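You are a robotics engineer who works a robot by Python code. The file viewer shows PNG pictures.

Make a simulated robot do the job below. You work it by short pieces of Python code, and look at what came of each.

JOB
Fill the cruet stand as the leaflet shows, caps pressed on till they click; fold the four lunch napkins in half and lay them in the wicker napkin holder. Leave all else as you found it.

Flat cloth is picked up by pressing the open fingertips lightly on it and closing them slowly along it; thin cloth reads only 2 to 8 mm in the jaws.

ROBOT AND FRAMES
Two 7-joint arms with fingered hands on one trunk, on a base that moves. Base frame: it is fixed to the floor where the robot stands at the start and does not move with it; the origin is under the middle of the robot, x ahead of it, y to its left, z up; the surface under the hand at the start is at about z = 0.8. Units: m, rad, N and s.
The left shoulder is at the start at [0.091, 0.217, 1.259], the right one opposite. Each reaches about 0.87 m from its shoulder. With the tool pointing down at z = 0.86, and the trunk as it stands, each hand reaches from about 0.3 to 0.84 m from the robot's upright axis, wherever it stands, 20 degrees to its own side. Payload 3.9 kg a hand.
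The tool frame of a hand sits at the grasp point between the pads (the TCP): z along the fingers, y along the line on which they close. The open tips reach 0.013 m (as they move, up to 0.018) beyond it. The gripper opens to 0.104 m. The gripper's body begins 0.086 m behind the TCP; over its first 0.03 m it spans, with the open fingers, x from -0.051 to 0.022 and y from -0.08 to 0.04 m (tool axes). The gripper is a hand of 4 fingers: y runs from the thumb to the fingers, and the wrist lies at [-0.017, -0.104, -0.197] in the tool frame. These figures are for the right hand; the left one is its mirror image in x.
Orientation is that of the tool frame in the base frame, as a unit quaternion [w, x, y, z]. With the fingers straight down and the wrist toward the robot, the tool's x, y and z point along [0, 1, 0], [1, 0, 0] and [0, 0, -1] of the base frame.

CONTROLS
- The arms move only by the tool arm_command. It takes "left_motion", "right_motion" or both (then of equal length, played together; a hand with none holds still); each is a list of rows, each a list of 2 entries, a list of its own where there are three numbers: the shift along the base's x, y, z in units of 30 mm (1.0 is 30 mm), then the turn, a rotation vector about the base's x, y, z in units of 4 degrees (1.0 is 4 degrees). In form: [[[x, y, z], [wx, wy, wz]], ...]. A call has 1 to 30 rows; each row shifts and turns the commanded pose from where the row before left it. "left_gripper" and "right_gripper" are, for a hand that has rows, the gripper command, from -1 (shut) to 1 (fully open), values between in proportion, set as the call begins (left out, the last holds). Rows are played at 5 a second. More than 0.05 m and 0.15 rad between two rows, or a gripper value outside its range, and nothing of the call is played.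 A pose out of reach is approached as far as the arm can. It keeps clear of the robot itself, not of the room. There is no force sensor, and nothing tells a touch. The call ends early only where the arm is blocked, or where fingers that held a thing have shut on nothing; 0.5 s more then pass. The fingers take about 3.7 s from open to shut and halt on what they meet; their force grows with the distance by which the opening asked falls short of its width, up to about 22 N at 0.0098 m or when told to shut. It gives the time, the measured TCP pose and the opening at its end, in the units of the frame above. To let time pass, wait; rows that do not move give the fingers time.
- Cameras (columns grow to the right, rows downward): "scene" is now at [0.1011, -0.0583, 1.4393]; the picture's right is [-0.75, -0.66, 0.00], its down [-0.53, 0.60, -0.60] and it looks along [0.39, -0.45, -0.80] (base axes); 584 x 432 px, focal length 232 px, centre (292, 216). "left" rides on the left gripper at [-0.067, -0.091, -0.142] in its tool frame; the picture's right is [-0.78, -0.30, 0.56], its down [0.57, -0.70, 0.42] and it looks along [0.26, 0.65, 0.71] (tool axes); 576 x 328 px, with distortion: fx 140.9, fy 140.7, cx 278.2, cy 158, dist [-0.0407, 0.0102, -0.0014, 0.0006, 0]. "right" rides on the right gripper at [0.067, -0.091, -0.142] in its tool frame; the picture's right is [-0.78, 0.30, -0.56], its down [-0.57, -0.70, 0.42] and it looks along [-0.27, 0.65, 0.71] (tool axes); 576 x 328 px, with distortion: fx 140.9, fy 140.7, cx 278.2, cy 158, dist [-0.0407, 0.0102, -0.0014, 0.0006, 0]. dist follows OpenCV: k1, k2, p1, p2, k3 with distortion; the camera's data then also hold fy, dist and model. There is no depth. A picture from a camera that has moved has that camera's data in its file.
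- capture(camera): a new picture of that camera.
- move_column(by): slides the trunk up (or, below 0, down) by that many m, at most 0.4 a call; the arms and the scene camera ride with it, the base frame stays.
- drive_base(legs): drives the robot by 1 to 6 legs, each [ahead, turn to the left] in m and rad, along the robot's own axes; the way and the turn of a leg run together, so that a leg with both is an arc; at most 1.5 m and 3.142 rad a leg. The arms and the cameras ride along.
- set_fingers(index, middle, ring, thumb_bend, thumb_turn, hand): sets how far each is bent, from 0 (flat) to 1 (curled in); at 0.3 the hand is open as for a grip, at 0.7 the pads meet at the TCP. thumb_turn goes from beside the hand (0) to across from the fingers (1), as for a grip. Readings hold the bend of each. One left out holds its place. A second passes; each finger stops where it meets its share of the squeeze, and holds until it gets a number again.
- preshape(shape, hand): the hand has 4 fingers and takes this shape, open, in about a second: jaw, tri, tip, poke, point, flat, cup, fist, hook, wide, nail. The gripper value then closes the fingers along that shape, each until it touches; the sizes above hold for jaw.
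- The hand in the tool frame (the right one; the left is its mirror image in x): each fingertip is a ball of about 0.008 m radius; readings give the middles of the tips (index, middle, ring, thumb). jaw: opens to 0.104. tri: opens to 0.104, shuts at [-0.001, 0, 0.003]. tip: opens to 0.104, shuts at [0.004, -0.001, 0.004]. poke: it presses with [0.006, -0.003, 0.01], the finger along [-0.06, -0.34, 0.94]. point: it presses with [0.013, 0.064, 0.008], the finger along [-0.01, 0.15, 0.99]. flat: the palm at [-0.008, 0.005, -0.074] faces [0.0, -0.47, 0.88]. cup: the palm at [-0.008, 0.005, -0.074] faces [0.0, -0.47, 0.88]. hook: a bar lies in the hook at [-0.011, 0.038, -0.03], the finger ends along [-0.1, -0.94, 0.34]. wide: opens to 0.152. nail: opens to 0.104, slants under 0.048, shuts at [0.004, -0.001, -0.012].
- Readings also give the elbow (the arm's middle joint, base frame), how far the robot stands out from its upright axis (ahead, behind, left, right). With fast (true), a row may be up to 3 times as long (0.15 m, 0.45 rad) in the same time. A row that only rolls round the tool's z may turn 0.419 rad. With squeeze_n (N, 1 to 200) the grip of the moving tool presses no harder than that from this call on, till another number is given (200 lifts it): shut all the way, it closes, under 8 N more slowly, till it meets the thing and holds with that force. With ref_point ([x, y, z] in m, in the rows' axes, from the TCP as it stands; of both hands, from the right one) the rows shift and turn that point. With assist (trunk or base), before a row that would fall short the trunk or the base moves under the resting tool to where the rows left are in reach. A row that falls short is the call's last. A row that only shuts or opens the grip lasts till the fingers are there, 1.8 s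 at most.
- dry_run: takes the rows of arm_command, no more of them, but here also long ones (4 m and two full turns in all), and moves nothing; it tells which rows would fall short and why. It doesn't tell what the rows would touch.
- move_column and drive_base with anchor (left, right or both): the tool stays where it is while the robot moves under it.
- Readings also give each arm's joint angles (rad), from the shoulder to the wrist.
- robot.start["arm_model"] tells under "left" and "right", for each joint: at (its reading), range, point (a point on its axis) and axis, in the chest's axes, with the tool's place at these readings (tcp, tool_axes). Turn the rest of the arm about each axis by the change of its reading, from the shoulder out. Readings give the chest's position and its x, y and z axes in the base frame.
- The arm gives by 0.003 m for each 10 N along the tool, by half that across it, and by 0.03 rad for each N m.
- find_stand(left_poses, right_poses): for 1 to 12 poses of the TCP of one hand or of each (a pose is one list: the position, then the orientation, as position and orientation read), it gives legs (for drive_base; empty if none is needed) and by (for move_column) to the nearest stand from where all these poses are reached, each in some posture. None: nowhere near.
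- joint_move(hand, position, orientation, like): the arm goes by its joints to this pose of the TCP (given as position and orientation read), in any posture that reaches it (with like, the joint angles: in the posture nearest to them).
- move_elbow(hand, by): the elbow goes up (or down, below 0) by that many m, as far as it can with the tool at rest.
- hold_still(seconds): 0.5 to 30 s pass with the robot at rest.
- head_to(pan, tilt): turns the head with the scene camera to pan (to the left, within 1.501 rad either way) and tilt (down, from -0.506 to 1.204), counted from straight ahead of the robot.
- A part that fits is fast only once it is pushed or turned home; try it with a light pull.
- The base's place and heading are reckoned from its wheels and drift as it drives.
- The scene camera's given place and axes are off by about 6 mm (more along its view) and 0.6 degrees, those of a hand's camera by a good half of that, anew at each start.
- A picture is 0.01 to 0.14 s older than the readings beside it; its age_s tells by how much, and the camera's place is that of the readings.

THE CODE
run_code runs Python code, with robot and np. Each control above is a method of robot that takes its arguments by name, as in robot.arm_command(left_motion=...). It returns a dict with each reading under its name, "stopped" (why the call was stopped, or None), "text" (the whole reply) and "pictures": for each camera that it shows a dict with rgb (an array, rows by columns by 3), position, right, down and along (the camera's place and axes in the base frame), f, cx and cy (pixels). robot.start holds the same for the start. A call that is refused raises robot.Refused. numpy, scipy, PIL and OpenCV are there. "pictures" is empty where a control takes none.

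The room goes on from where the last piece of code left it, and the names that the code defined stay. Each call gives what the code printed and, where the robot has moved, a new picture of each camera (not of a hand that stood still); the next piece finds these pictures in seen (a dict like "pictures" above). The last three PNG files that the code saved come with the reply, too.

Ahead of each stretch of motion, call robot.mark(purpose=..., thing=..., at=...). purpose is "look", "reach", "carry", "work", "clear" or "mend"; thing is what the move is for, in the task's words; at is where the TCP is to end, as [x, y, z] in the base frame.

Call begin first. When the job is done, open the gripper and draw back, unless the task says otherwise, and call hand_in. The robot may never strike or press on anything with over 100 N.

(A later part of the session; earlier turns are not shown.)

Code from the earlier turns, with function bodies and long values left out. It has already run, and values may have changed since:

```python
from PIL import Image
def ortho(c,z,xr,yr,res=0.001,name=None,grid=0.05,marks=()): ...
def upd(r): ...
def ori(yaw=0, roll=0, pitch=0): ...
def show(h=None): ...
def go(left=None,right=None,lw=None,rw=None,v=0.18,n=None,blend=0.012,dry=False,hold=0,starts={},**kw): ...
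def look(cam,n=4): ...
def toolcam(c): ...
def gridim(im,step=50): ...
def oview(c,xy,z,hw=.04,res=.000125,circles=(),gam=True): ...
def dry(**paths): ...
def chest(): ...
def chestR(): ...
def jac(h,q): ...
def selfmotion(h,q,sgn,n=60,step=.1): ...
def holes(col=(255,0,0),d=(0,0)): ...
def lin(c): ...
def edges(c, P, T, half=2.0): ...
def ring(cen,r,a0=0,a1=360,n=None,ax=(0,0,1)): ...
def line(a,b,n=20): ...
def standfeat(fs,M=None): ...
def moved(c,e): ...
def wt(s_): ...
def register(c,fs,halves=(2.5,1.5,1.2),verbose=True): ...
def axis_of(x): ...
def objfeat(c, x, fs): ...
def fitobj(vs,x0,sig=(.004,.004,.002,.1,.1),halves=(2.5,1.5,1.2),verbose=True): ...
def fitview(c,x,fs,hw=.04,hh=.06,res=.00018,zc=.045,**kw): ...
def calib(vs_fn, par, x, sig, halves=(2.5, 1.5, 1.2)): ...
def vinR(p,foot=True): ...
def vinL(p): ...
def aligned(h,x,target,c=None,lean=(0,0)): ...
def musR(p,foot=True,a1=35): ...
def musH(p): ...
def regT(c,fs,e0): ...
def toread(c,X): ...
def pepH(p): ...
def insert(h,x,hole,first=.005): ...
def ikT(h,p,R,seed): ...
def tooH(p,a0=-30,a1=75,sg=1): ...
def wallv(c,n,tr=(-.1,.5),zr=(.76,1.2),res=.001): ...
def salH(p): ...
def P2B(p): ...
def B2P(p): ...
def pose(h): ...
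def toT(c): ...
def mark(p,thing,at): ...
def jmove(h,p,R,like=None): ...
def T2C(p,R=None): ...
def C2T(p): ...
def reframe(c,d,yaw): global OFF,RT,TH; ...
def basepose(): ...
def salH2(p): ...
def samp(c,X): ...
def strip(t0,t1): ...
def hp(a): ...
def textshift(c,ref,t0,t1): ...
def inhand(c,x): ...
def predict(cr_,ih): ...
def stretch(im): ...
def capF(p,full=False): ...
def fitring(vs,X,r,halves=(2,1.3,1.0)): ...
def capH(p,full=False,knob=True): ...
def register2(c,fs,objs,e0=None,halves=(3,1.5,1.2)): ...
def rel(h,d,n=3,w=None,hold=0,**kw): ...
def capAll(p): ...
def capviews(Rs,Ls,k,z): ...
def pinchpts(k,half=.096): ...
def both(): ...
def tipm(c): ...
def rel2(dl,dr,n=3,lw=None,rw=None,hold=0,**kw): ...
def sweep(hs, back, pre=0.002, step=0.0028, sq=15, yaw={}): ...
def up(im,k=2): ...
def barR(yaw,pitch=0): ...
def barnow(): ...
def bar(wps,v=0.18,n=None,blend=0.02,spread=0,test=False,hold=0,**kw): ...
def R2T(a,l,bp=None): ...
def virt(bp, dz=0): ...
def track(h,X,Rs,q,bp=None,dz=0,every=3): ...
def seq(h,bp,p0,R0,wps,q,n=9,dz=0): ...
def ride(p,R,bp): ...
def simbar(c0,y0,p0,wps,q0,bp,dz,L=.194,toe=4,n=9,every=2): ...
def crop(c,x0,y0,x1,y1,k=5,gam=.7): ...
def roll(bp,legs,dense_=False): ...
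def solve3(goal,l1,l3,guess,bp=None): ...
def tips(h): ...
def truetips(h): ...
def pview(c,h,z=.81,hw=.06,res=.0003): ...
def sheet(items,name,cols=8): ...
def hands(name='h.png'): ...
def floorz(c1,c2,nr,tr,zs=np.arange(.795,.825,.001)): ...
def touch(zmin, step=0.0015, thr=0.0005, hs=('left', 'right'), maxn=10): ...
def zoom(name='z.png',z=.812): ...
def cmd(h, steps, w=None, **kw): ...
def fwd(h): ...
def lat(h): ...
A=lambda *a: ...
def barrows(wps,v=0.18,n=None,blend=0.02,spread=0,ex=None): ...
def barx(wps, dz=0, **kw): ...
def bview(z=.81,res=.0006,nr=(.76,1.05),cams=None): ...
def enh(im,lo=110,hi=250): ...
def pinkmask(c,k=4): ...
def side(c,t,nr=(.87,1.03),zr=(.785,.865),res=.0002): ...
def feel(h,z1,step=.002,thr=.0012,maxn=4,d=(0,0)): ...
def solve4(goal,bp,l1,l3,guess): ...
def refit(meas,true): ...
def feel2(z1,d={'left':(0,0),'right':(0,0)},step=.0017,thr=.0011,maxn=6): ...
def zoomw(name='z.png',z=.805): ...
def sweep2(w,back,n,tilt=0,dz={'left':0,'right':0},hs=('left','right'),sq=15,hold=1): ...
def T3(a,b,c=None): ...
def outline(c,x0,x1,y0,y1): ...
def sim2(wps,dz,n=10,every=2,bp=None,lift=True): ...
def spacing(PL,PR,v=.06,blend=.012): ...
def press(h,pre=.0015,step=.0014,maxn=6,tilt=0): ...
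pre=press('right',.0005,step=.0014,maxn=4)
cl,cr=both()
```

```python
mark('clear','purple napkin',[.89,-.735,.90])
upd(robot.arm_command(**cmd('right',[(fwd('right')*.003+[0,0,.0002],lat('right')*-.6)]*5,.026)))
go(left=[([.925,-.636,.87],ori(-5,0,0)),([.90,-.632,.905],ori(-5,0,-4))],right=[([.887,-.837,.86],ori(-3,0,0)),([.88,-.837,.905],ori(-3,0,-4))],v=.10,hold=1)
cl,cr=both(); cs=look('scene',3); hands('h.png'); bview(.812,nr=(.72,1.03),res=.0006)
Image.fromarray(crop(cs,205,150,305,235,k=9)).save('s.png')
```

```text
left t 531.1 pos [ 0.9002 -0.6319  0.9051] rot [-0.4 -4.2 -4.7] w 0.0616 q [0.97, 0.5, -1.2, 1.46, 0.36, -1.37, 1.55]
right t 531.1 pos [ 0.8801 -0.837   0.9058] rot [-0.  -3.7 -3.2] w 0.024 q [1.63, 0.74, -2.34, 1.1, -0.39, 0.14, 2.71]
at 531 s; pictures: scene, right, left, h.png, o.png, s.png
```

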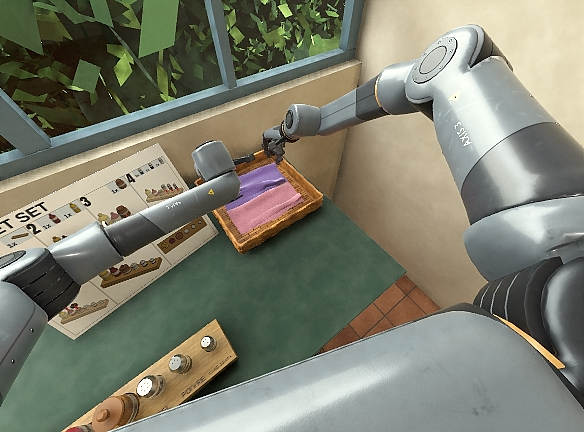

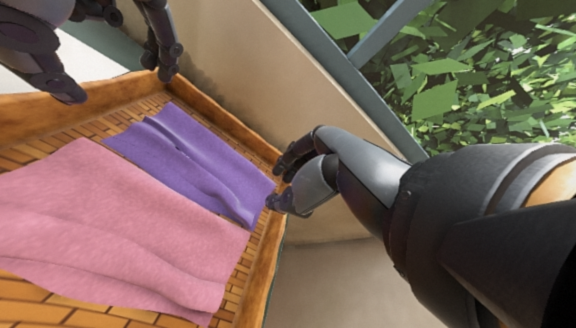

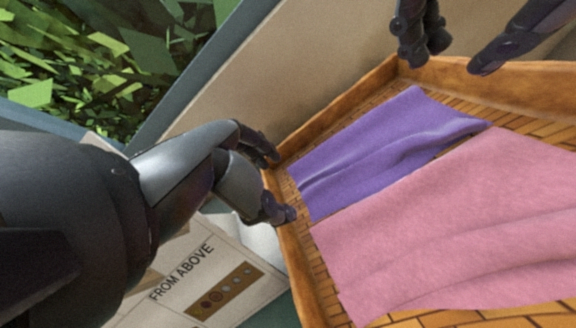

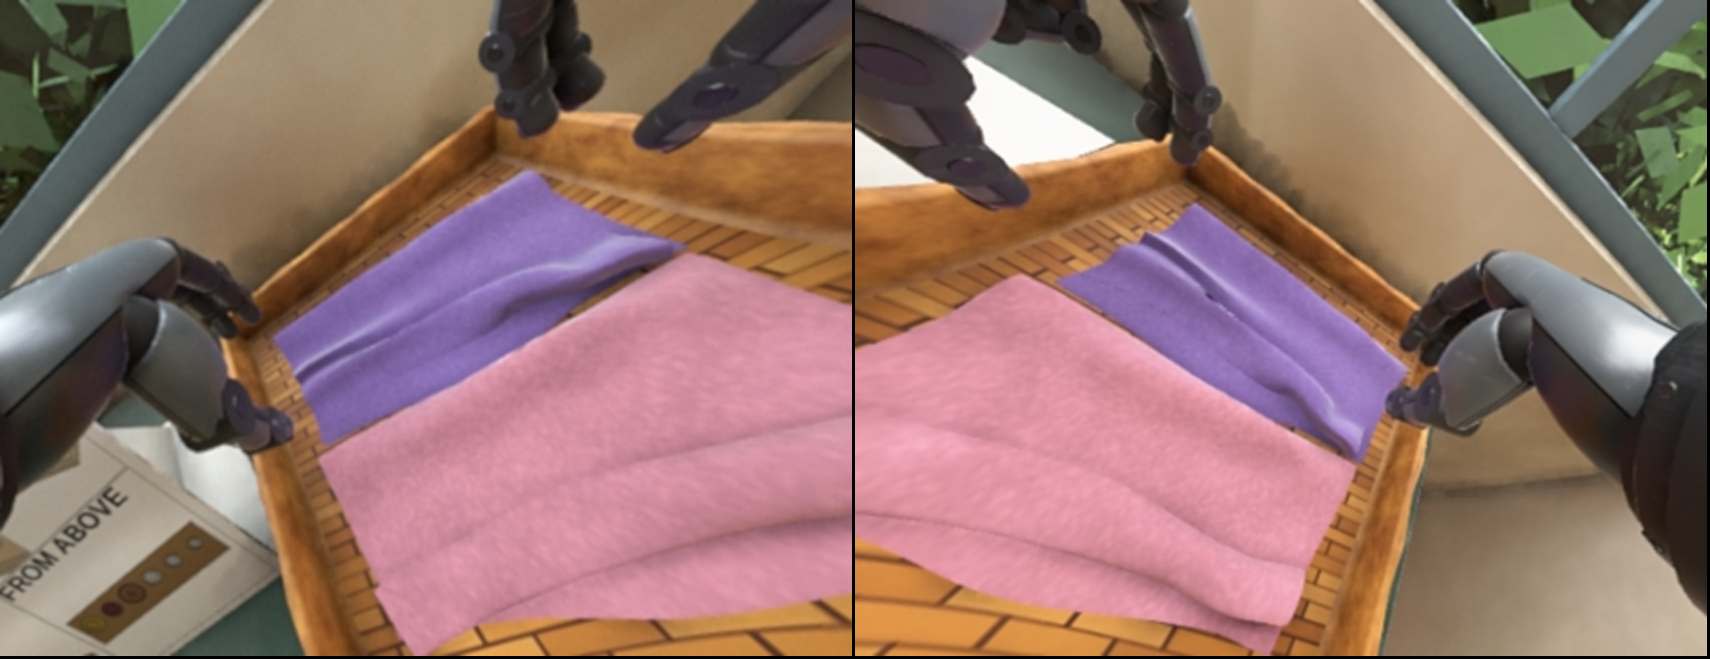

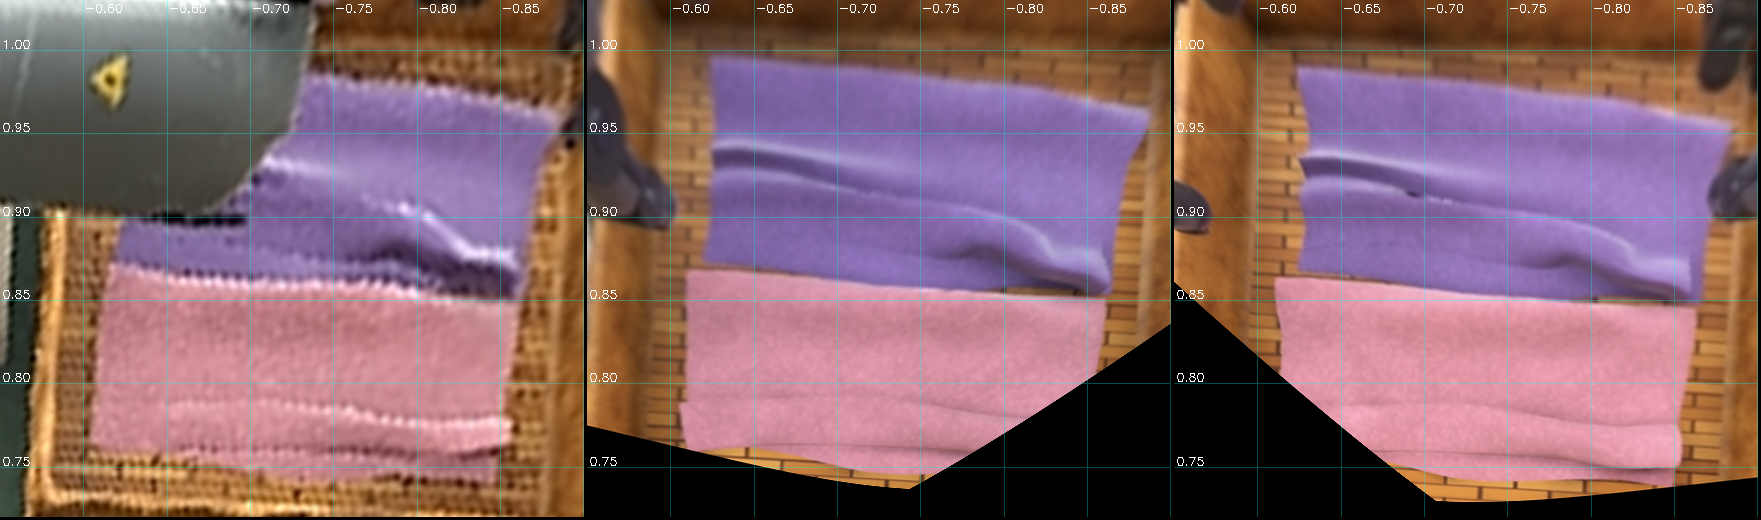

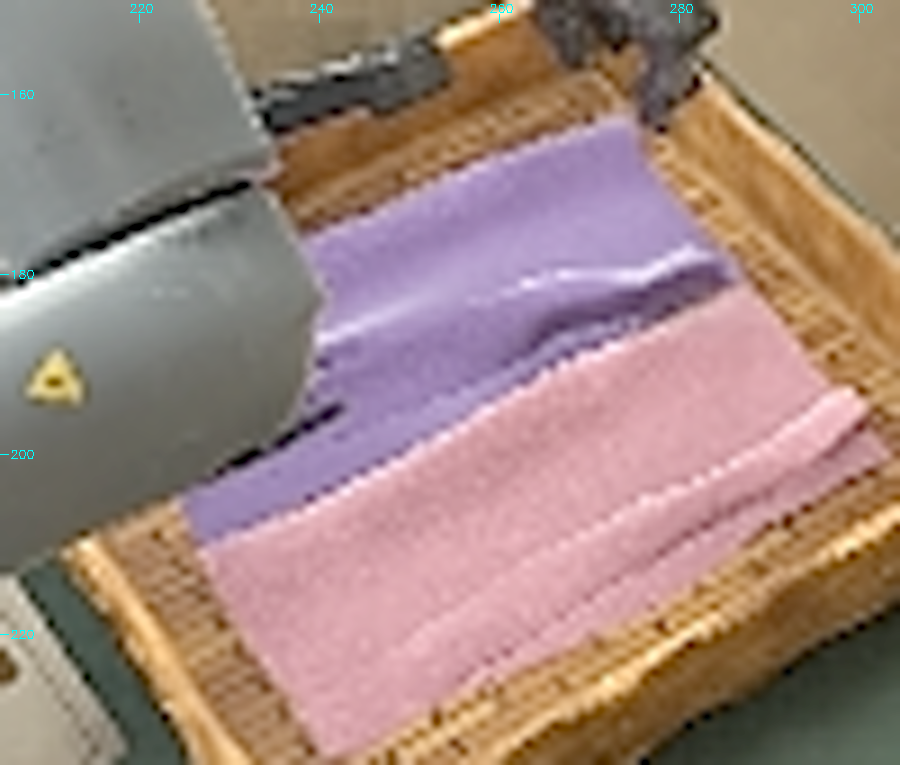

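```python
bpW=np.array([.17,.29,np.radians(10)])
legs=solve4(bpW,basepose(),-.25,.05,[-1.2,-.5,1.7]); print(legs)
tr=roll(basepose(),legs,True); print(tr[[0,10,20,40,50,60]].round(3), 'leg dist',np.hypot(tr[:,0]-.47,tr[:,1]-.53).min().round(3))
mark('reach','white napkin',[.79,.405,1.045])
r=upd(robot.move_column(by=.14))
r=upd(robot.drive_base(legs=legs)); print(r.get('stopped'),basepose(),np.degrees(basepose()[2])); show()
cs=look('scene',4); ortho(cs,.802,(.36,1.1),(-.45,.66),.001,'s.png');
```

```text
[[-0.25, -1.167137989243948], [-0.5313266809183712, 0.0], [0.05, 1.7439428072495207]]
[[ 0.267 -0.41  -0.402]
 [ 0.173 -0.331 -0.986]
 [ 0.137 -0.213 -1.569]
 [ 0.136  0.318 -1.569]
 [ 0.147  0.296 -0.697]
 [ 0.17   0.29   0.175]] leg dist 0.384
None [0.19586567 0.28798291 0.13472811] 7.719351923994626
left t 543.9 pos [0.8536 0.4201 1.0449] rot [ 0.8 -4.1 26. ] w 0.0616 q [0.97, 0.5, -1.2, 1.46, 0.36, -1.37, 1.55]
right t 543.9 pos [0.9407 0.2336 1.0454] rot [ 1.2 -4.  27.9] w 0.024 q [1.6, 0.76, -2.28, 1.09, -0.48, 0.16, 2.75]
at 544 s; pictures: scene, right, left, s.png
```

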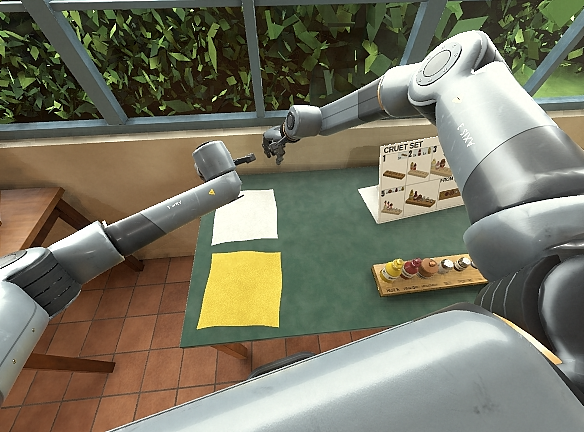

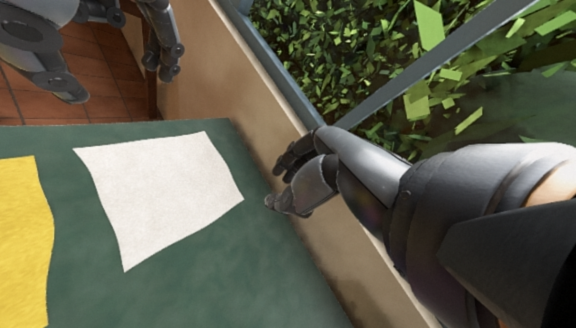

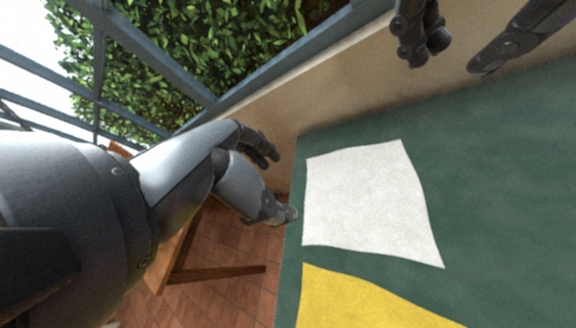

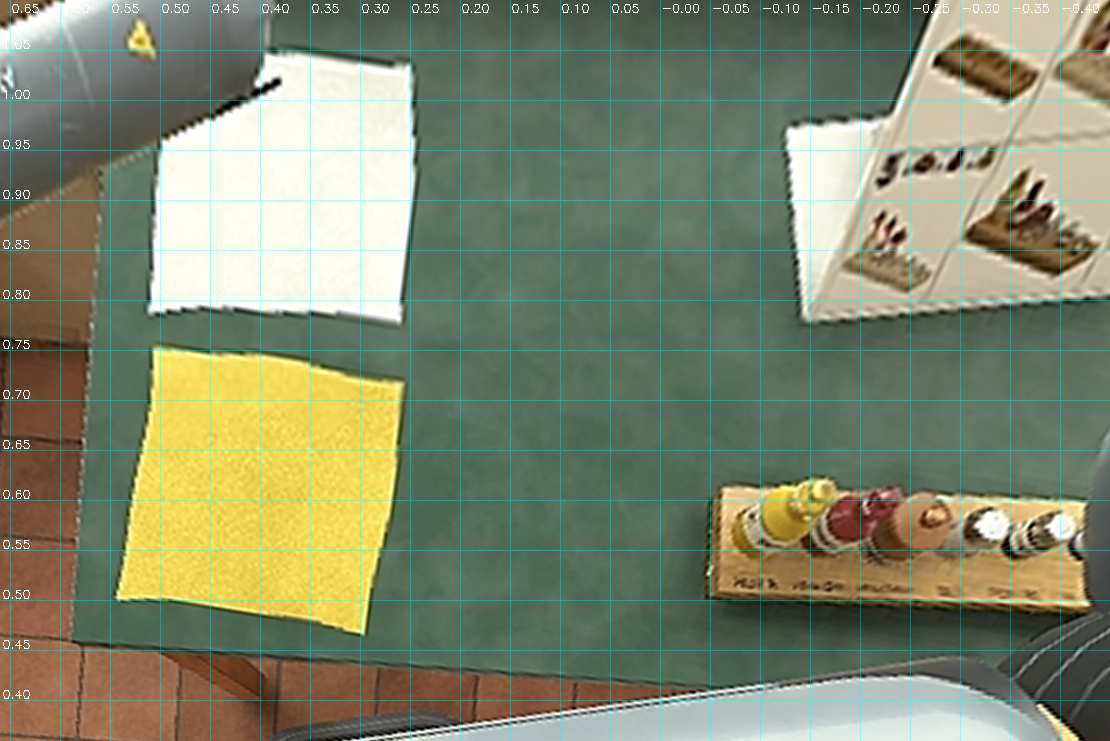

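```python
refit([(.466,.296),(.501,.543),(.753,.506),(.718,.256),(.777,.258),(.787,.511),(1.035,.249),(.778,-.142)],
      [(.452,.303),(.479,.555),(.733,.527),(.708,.275),(.766,.279),(.765,.532),(1.024,.281),(.783,-.125)])
print(basepose(),np.degrees(basepose()[2]))
cl,cr=both(); cs=look('scene',3)
sheet([ortho(c,.802,(.68,1.08),(.22,.60),.0007,grid=.05) for c in(cs,cl,cr)],'o.png',3)
```

```text
shift [-0.0131  0.0187] yaw 2.27 res [[0.0016, 0.0014], [-0.0002, -0.0024], [-0.0009, -0.0014], [-0.001, -0.0006], [-0.0001, -0.0002], [0.0009, -0.0], [0.0, -0.001], [-0.0003, 0.0041]]
[0.18401186 0.28575124 0.17428311] 9.985686418753641
at 544 s; pictures: o.png
```

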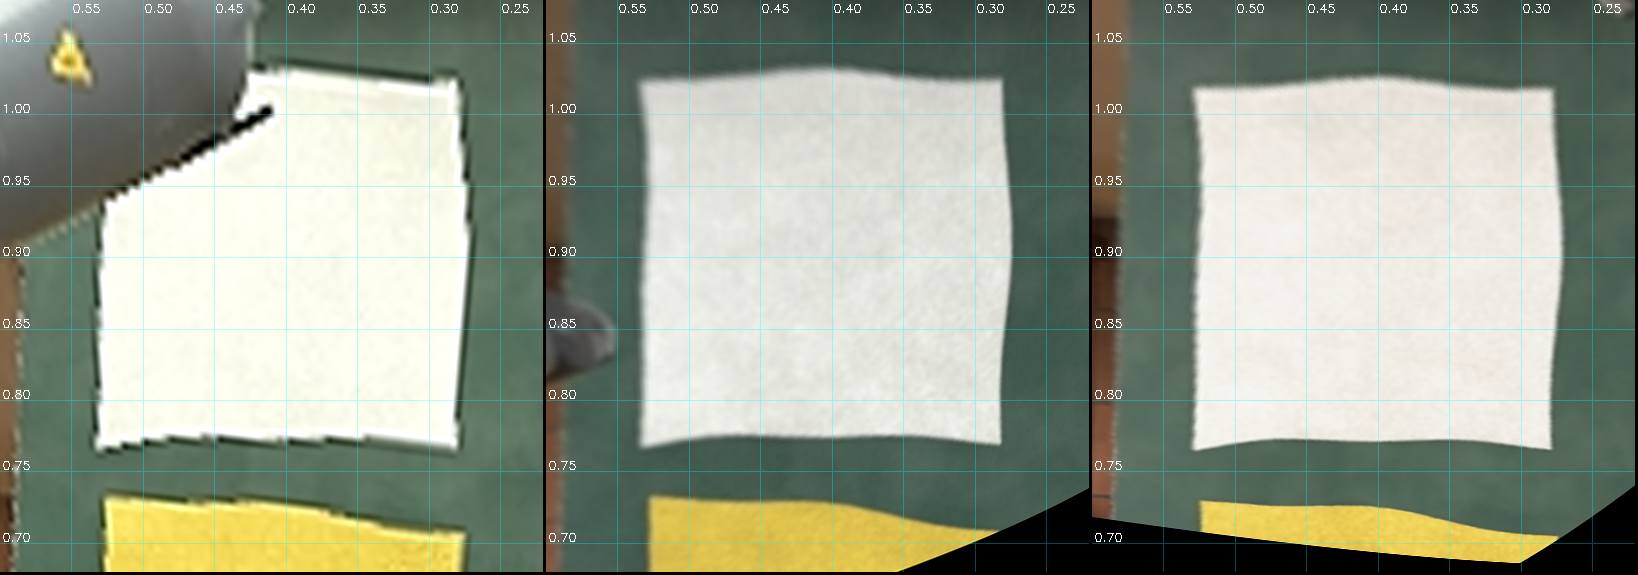

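```python
mark('reach','white napkin',[.787,.406,.814])
PL=[([.792,.508,.90],ori(0,0,-1)),([.789,.512,.828],ori(-.5,0,-.3))]
PR=[([.795,.297,.90],ori(0,0,-1)),([.785,.300,.824],ori(-.5,0,-.3))]
print(spacing(PL,PR,.16,.03))
go(left=PL,right=PR,lw=.048,rw=.048,v=.16,blend=.03,hold=1,squeeze_n=15)
print(tips('left'),tips('right'))
cl,cr=both(); hands('h.png'); sheet([pview(cl,'left',z=.803),pview(cr,'right',z=.803)],'o.png',2)
```

```text
[0.2052, 0.2043, 0.2037, 0.2042, 0.2056, 0.2076, 0.2095, 0.2109, 0.2116, 0.2119, 0.2121]
left t 546.8 pos [0.7889 0.5112 0.8279] rot [-0.1 -0.4 -0.5] w 0.048 q [0.72, 0.53, -1.37, 1.09, 0.28, -0.54, 1.22]
right t 546.8 pos [0.7849 0.2998 0.824 ] rot [-0.1 -0.5 -0.4] w 0.0464 q [1.16, 0.46, -2.14, 1.25, 0.4, -0.76, 2.24]
[[0.82062645 0.50074845 0.82461103]
 [0.82132653 0.52234287 0.82457964]
 [0.78184948 0.54140088 0.88190821]
 [0.75561539 0.51065083 0.82439763]] [[0.81614581 0.3100501  0.82006582]
 [0.81648124 0.28894747 0.82059167]
 [0.77691931 0.26980586 0.87846353]
 [0.75246325 0.30013336 0.82041128]]
at 547 s; pictures: scene, right, left, h.png, o.png
```

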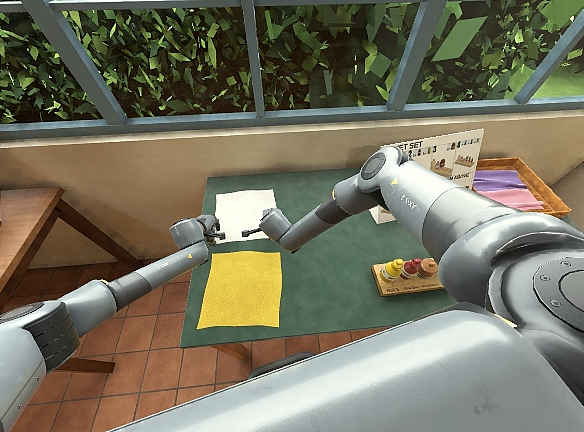

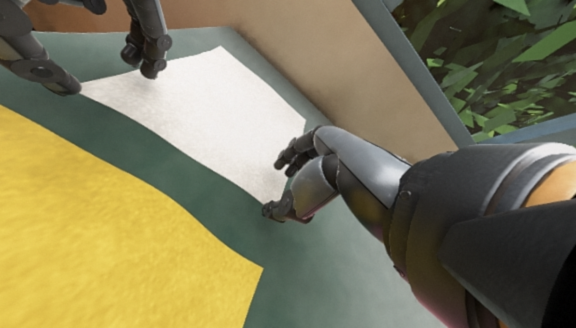

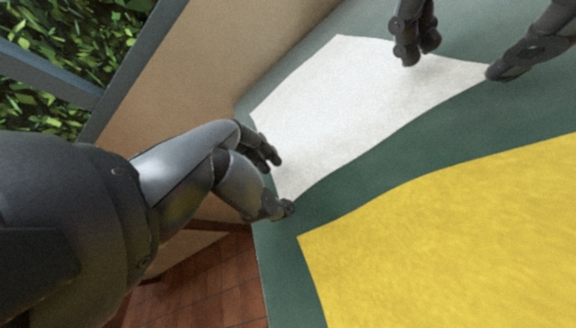

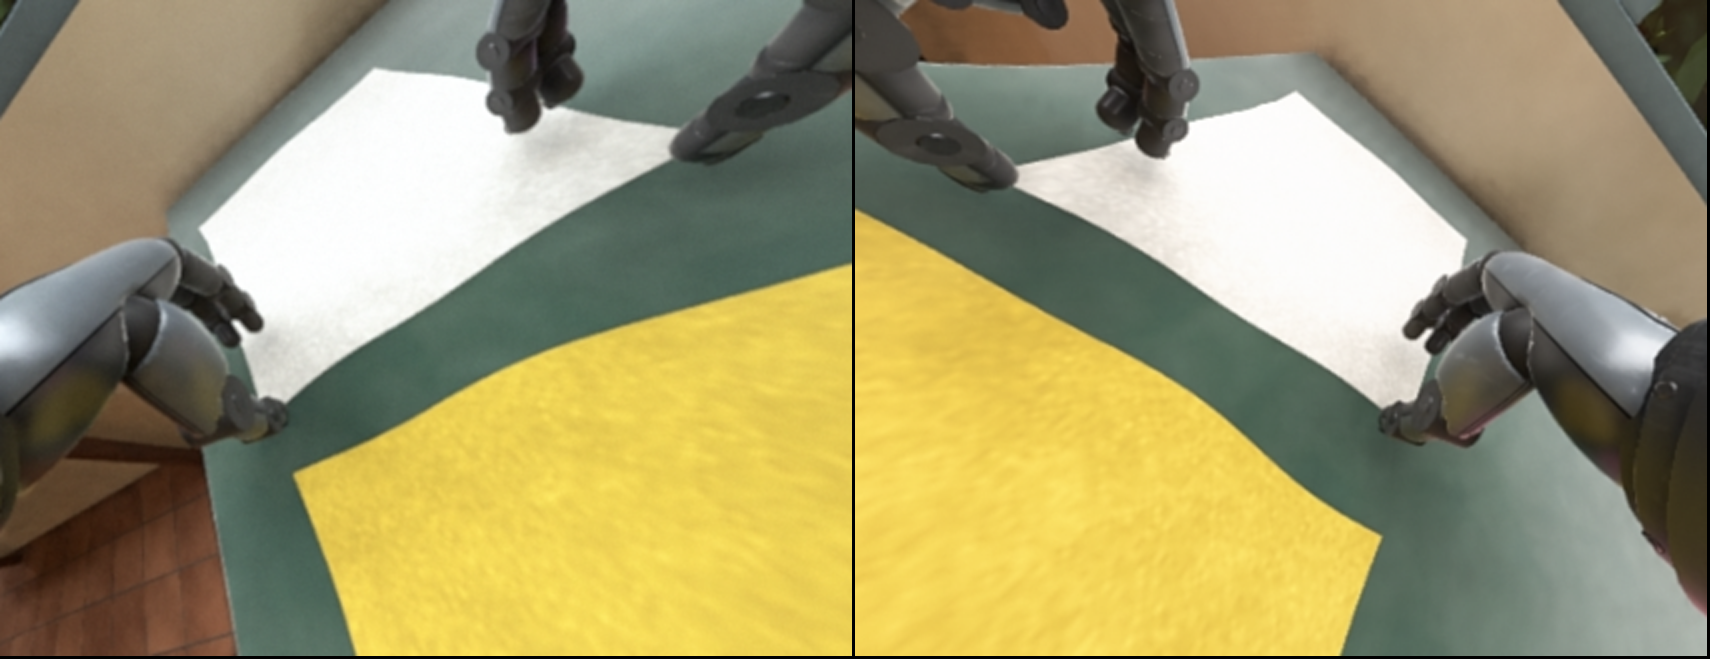

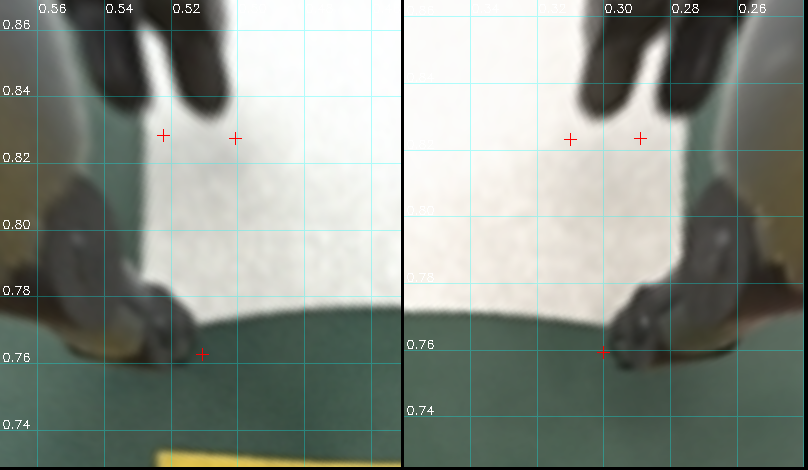

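```python
pre=feel2({'left':.8170,'right':.8130},d={'left':(0,-.003),'right':(0,0)},step=.0013,thr=.0014); print(pre); show(); print(tips('left')[[0,1,3],2],tips('right')[[0,1,3],2])
```

```text
start {'left': np.float64(0.8171), 'right': np.float64(0.8132)}
 left 0.8157 held -0.0001 right 0.8120 held 0.0002
 left 0.8150 held 0.0005 right 0.8110 held 0.0005
 left 0.8148 held 0.0016 right 0.8105 held 0.0013
 right 0.8105 held 0.0026
{'left': np.float64(0.0022), 'right': np.float64(0.0026)}
left t 550.1 pos [0.789  0.509  0.8154] rot [-0.1 -0.6 -0.5] w 0.048 q [0.71, 0.49, -1.37, 1.01, 0.25, -0.5, 1.23]
right t 550.1 pos [0.7854 0.3001 0.8105] rot [-0.1 -0.6 -0.4] w 0.048 q [1.12, 0.42, -2.14, 1.18, 0.38, -0.74, 2.24]
[0.81136405 0.8122176  0.81175019] [0.80660653 0.80715624 0.80823685]
at 550 s; pictures: scene, right, left
```

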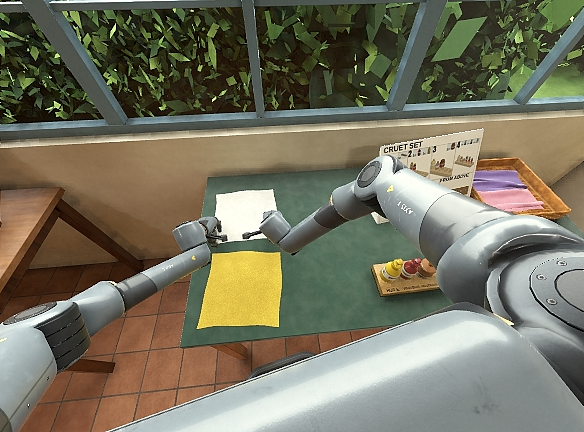

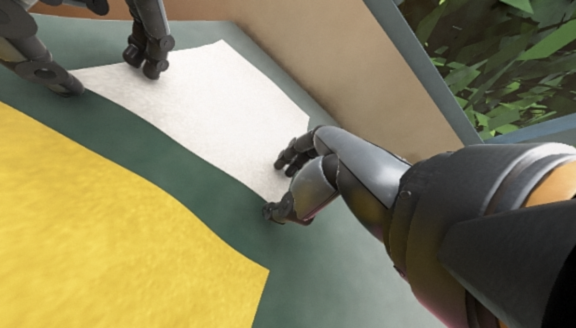

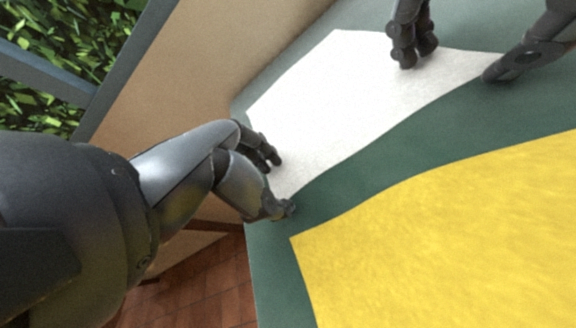

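```python
sweep2(.024,.011,6,dz={'left':0,'right':.0002},sq=15,hold=1)
cl,cr=both(); hands('h.png'); sheet([pview(cl,'left',z=.803),pview(cr,'right',z=.803)],'o.png',2)
sheet([crop(cl,380,10,540,120,k=5,gam=1.5),crop(cr,30,10,190,120,k=5,gam=1.5)],'z2.png',2)
```

```text
left t 551.9 pos [0.7784 0.508  0.8156] rot [-0.2 -0.7 -0.5] w 0.0228 q [0.68, 0.52, -1.36, 1.07, 0.22, -0.52, 1.25]
[[-0.0096, 0.0213, 0.0037], [0.0115, 0.0188, 0.004], [0.03, -0.007, -0.0541], [-0.0003, -0.0202, 0.0031]]
right t 551.9 pos [0.7753 0.2988 0.8103] rot [-0.1 -0.5 -0.6] w 0.0252 q [1.14, 0.44, -2.16, 1.23, 0.37, -0.76, 2.27]
[[0.0094, 0.0213, 0.0039], [-0.011, 0.0195, 0.0038], [-0.0301, -0.0073, -0.0545], [-0.0009, -0.02, 0.0019]]
at 552 s; pictures: scene, right, left, h.png, o.png, z2.png
```

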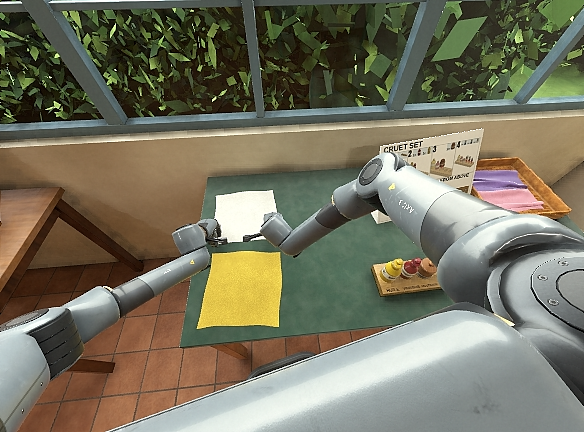

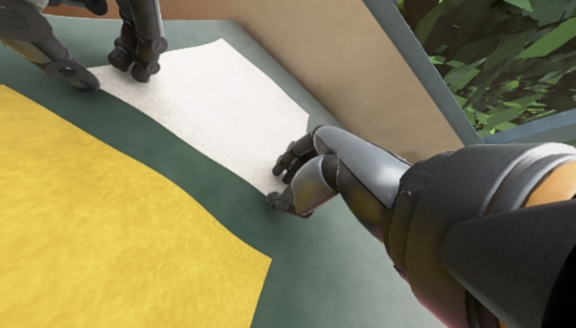

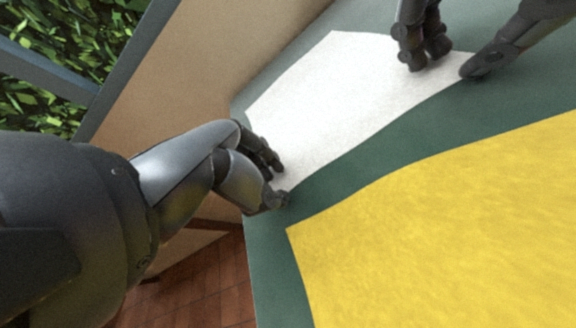

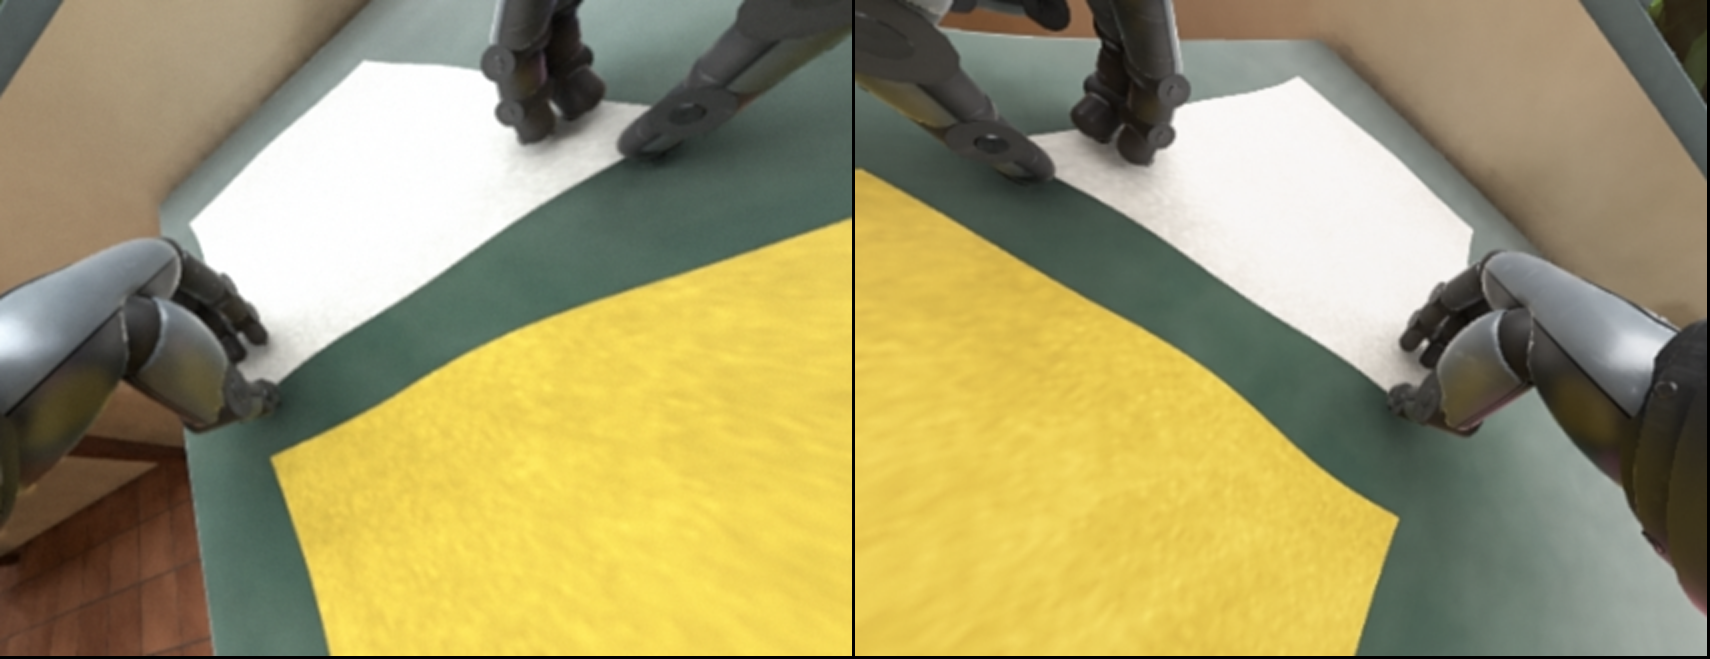

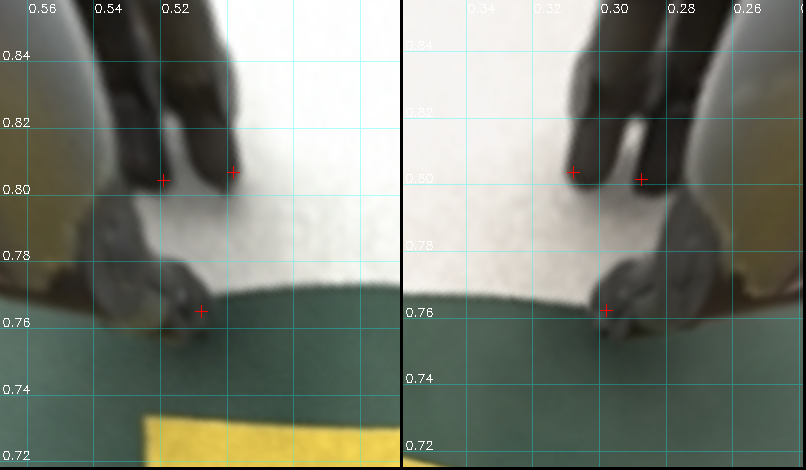

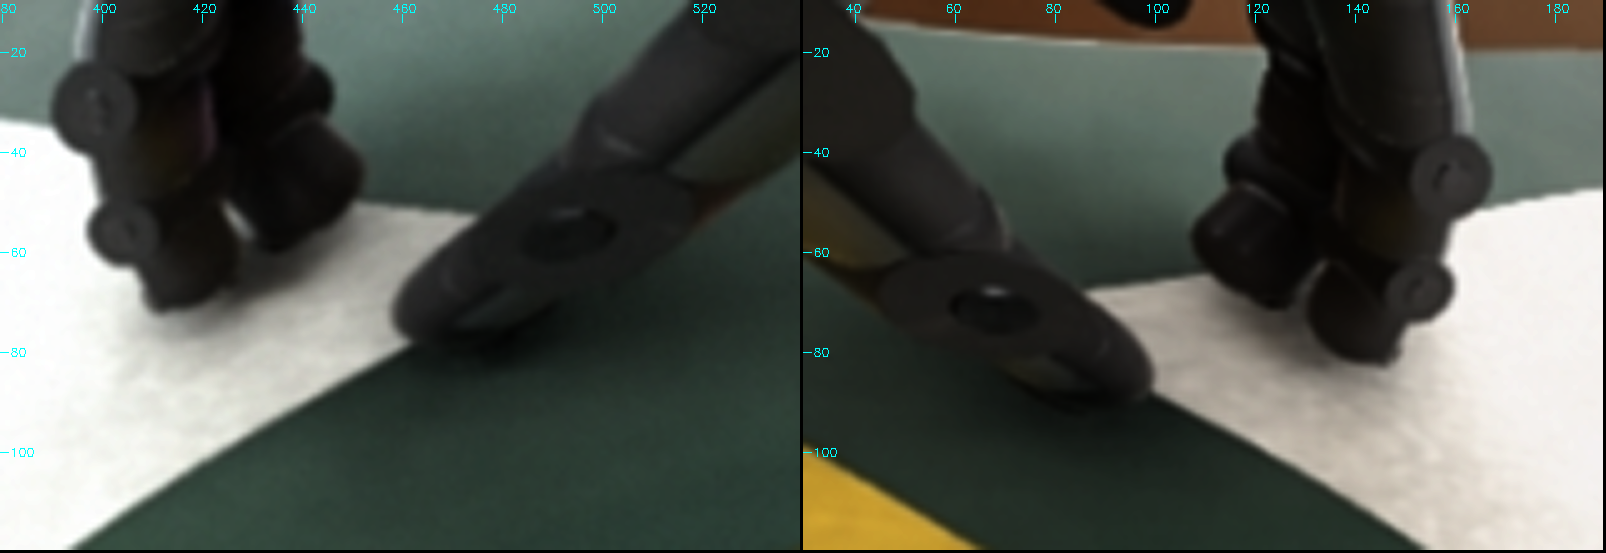

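```python
mark('mend','white napkin',[.807,.404,.813])
rel2([0,0,.008],[0,0,.008],n=2)
go(left=[([.809,.509,.8225],ori(-.5,0,0))],right=[([.804,.299,.818],ori(-.5,0,-.2))],lw=.066,rw=.066,n=5,hold=3)
pre=feel2({'left':.8162,'right':.8118},step=.0012,thr=.0016); print(pre); show(); print(tips('left')[[0,1,3],2],tips('right')[[0,1,3],2])
cl,cr=both(); sheet([pview(cl,'left',z=.803),pview(cr,'right',z=.803)],'o.png',2)
```

```text
left t 554.5 pos [0.8088 0.5084 0.8232] rot [-0.1  0.2 -0.5] w 0.066 q [0.77, 0.45, -1.38, 0.95, 0.37, -0.5, 1.15]
right t 554.5 pos [0.8038 0.2992 0.8176] rot [-0.  -0.3 -0.5] w 0.0648 q [1.14, 0.42, -2.14, 1.15, 0.44, -0.7, 2.19]
start {'left': np.float64(0.8159), 'right': np.float64(0.8121)}
 left 0.8155 held 0.0007 right 0.8109 held 0.0001
 left 0.8150 held 0.0013 right 0.8102 held 0.0007
 left 0.8147 held 0.0022 right 0.8101 held 0.0018
{'left': np.float64(0.0022), 'right': np.float64(0.0018)}
left t 557.3 pos [0.8088 0.5094 0.8147] rot [-0.1 -0.1 -0.5] w 0.0664 q [0.76, 0.42, -1.38, 0.88, 0.36, -0.47, 1.15]
right t 557.3 pos [0.8037 0.2987 0.8101] rot [ 0.  -0.4 -0.4] w 0.0648 q [1.13, 0.4, -2.16, 1.1, 0.44, -0.68, 2.21]
[0.81057884 0.81015777 0.811729  ] [0.80629075 0.80629557 0.80760017]
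at 557 s; pictures: scene, right, left, o.png
```

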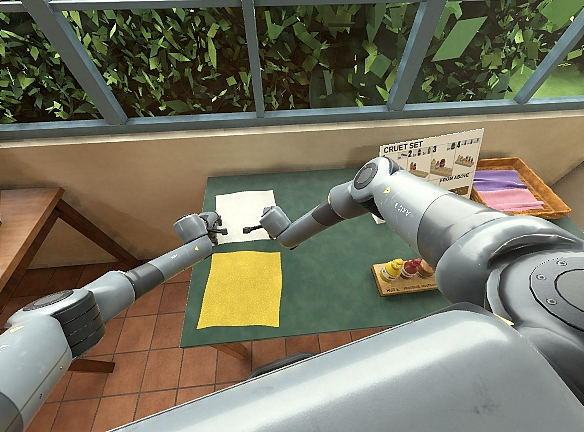

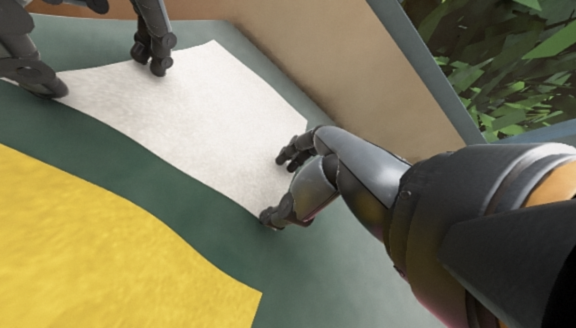

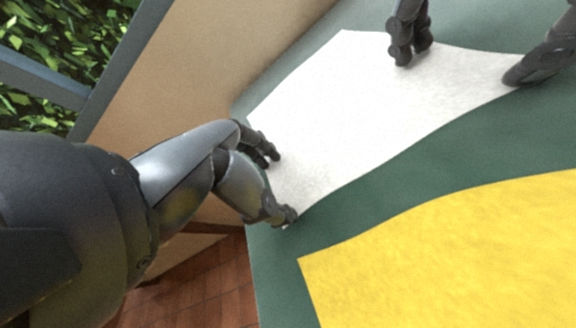

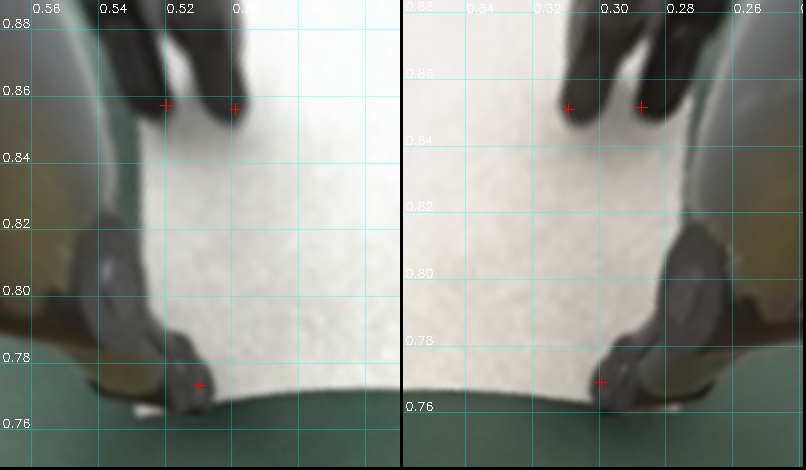

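```python
mark('reach','white napkin',[.785,.404,.813])
sweep2(.040,.012,6,dz={'left':0,'right':-.0004},sq=15,hold=1)
cl,cr=both(); hands('h.png'); sheet([pview(cl,'left',z=.803),pview(cr,'right',z=.803)],'o.png',2)
sheet([crop(cl,380,10,540,120,k=5,gam=1.5),crop(cr,30,10,190,120,k=5,gam=1.5)],'z2.png',2)
```

```text
left t 559.1 pos [0.7977 0.5081 0.815 ] rot [-0.3 -0.1 -0.5] w 0.0264 q [0.74, 0.46, -1.39, 0.96, 0.31, -0.48, 1.2]
[[-0.0093, 0.0215, 0.0033], [0.0111, 0.0213, 0.0026], [0.03, -0.0062, -0.06], [-0.0002, -0.0192, 0.0021]]
right t 559.1 pos [0.7932 0.2994 0.81  ] rot [-0.1 -0.5 -0.5] w 0.0248 q [1.13, 0.42, -2.15, 1.15, 0.4, -0.71, 2.23]
[[0.0078, 0.019, 0.0035], [-0.0107, 0.0203, 0.0039], [-0.0307, -0.0056, -0.0599], [0.001, -0.0172, 0.0016]]
at 560 s; pictures: scene, right, left, h.png, o.png, z2.png
```

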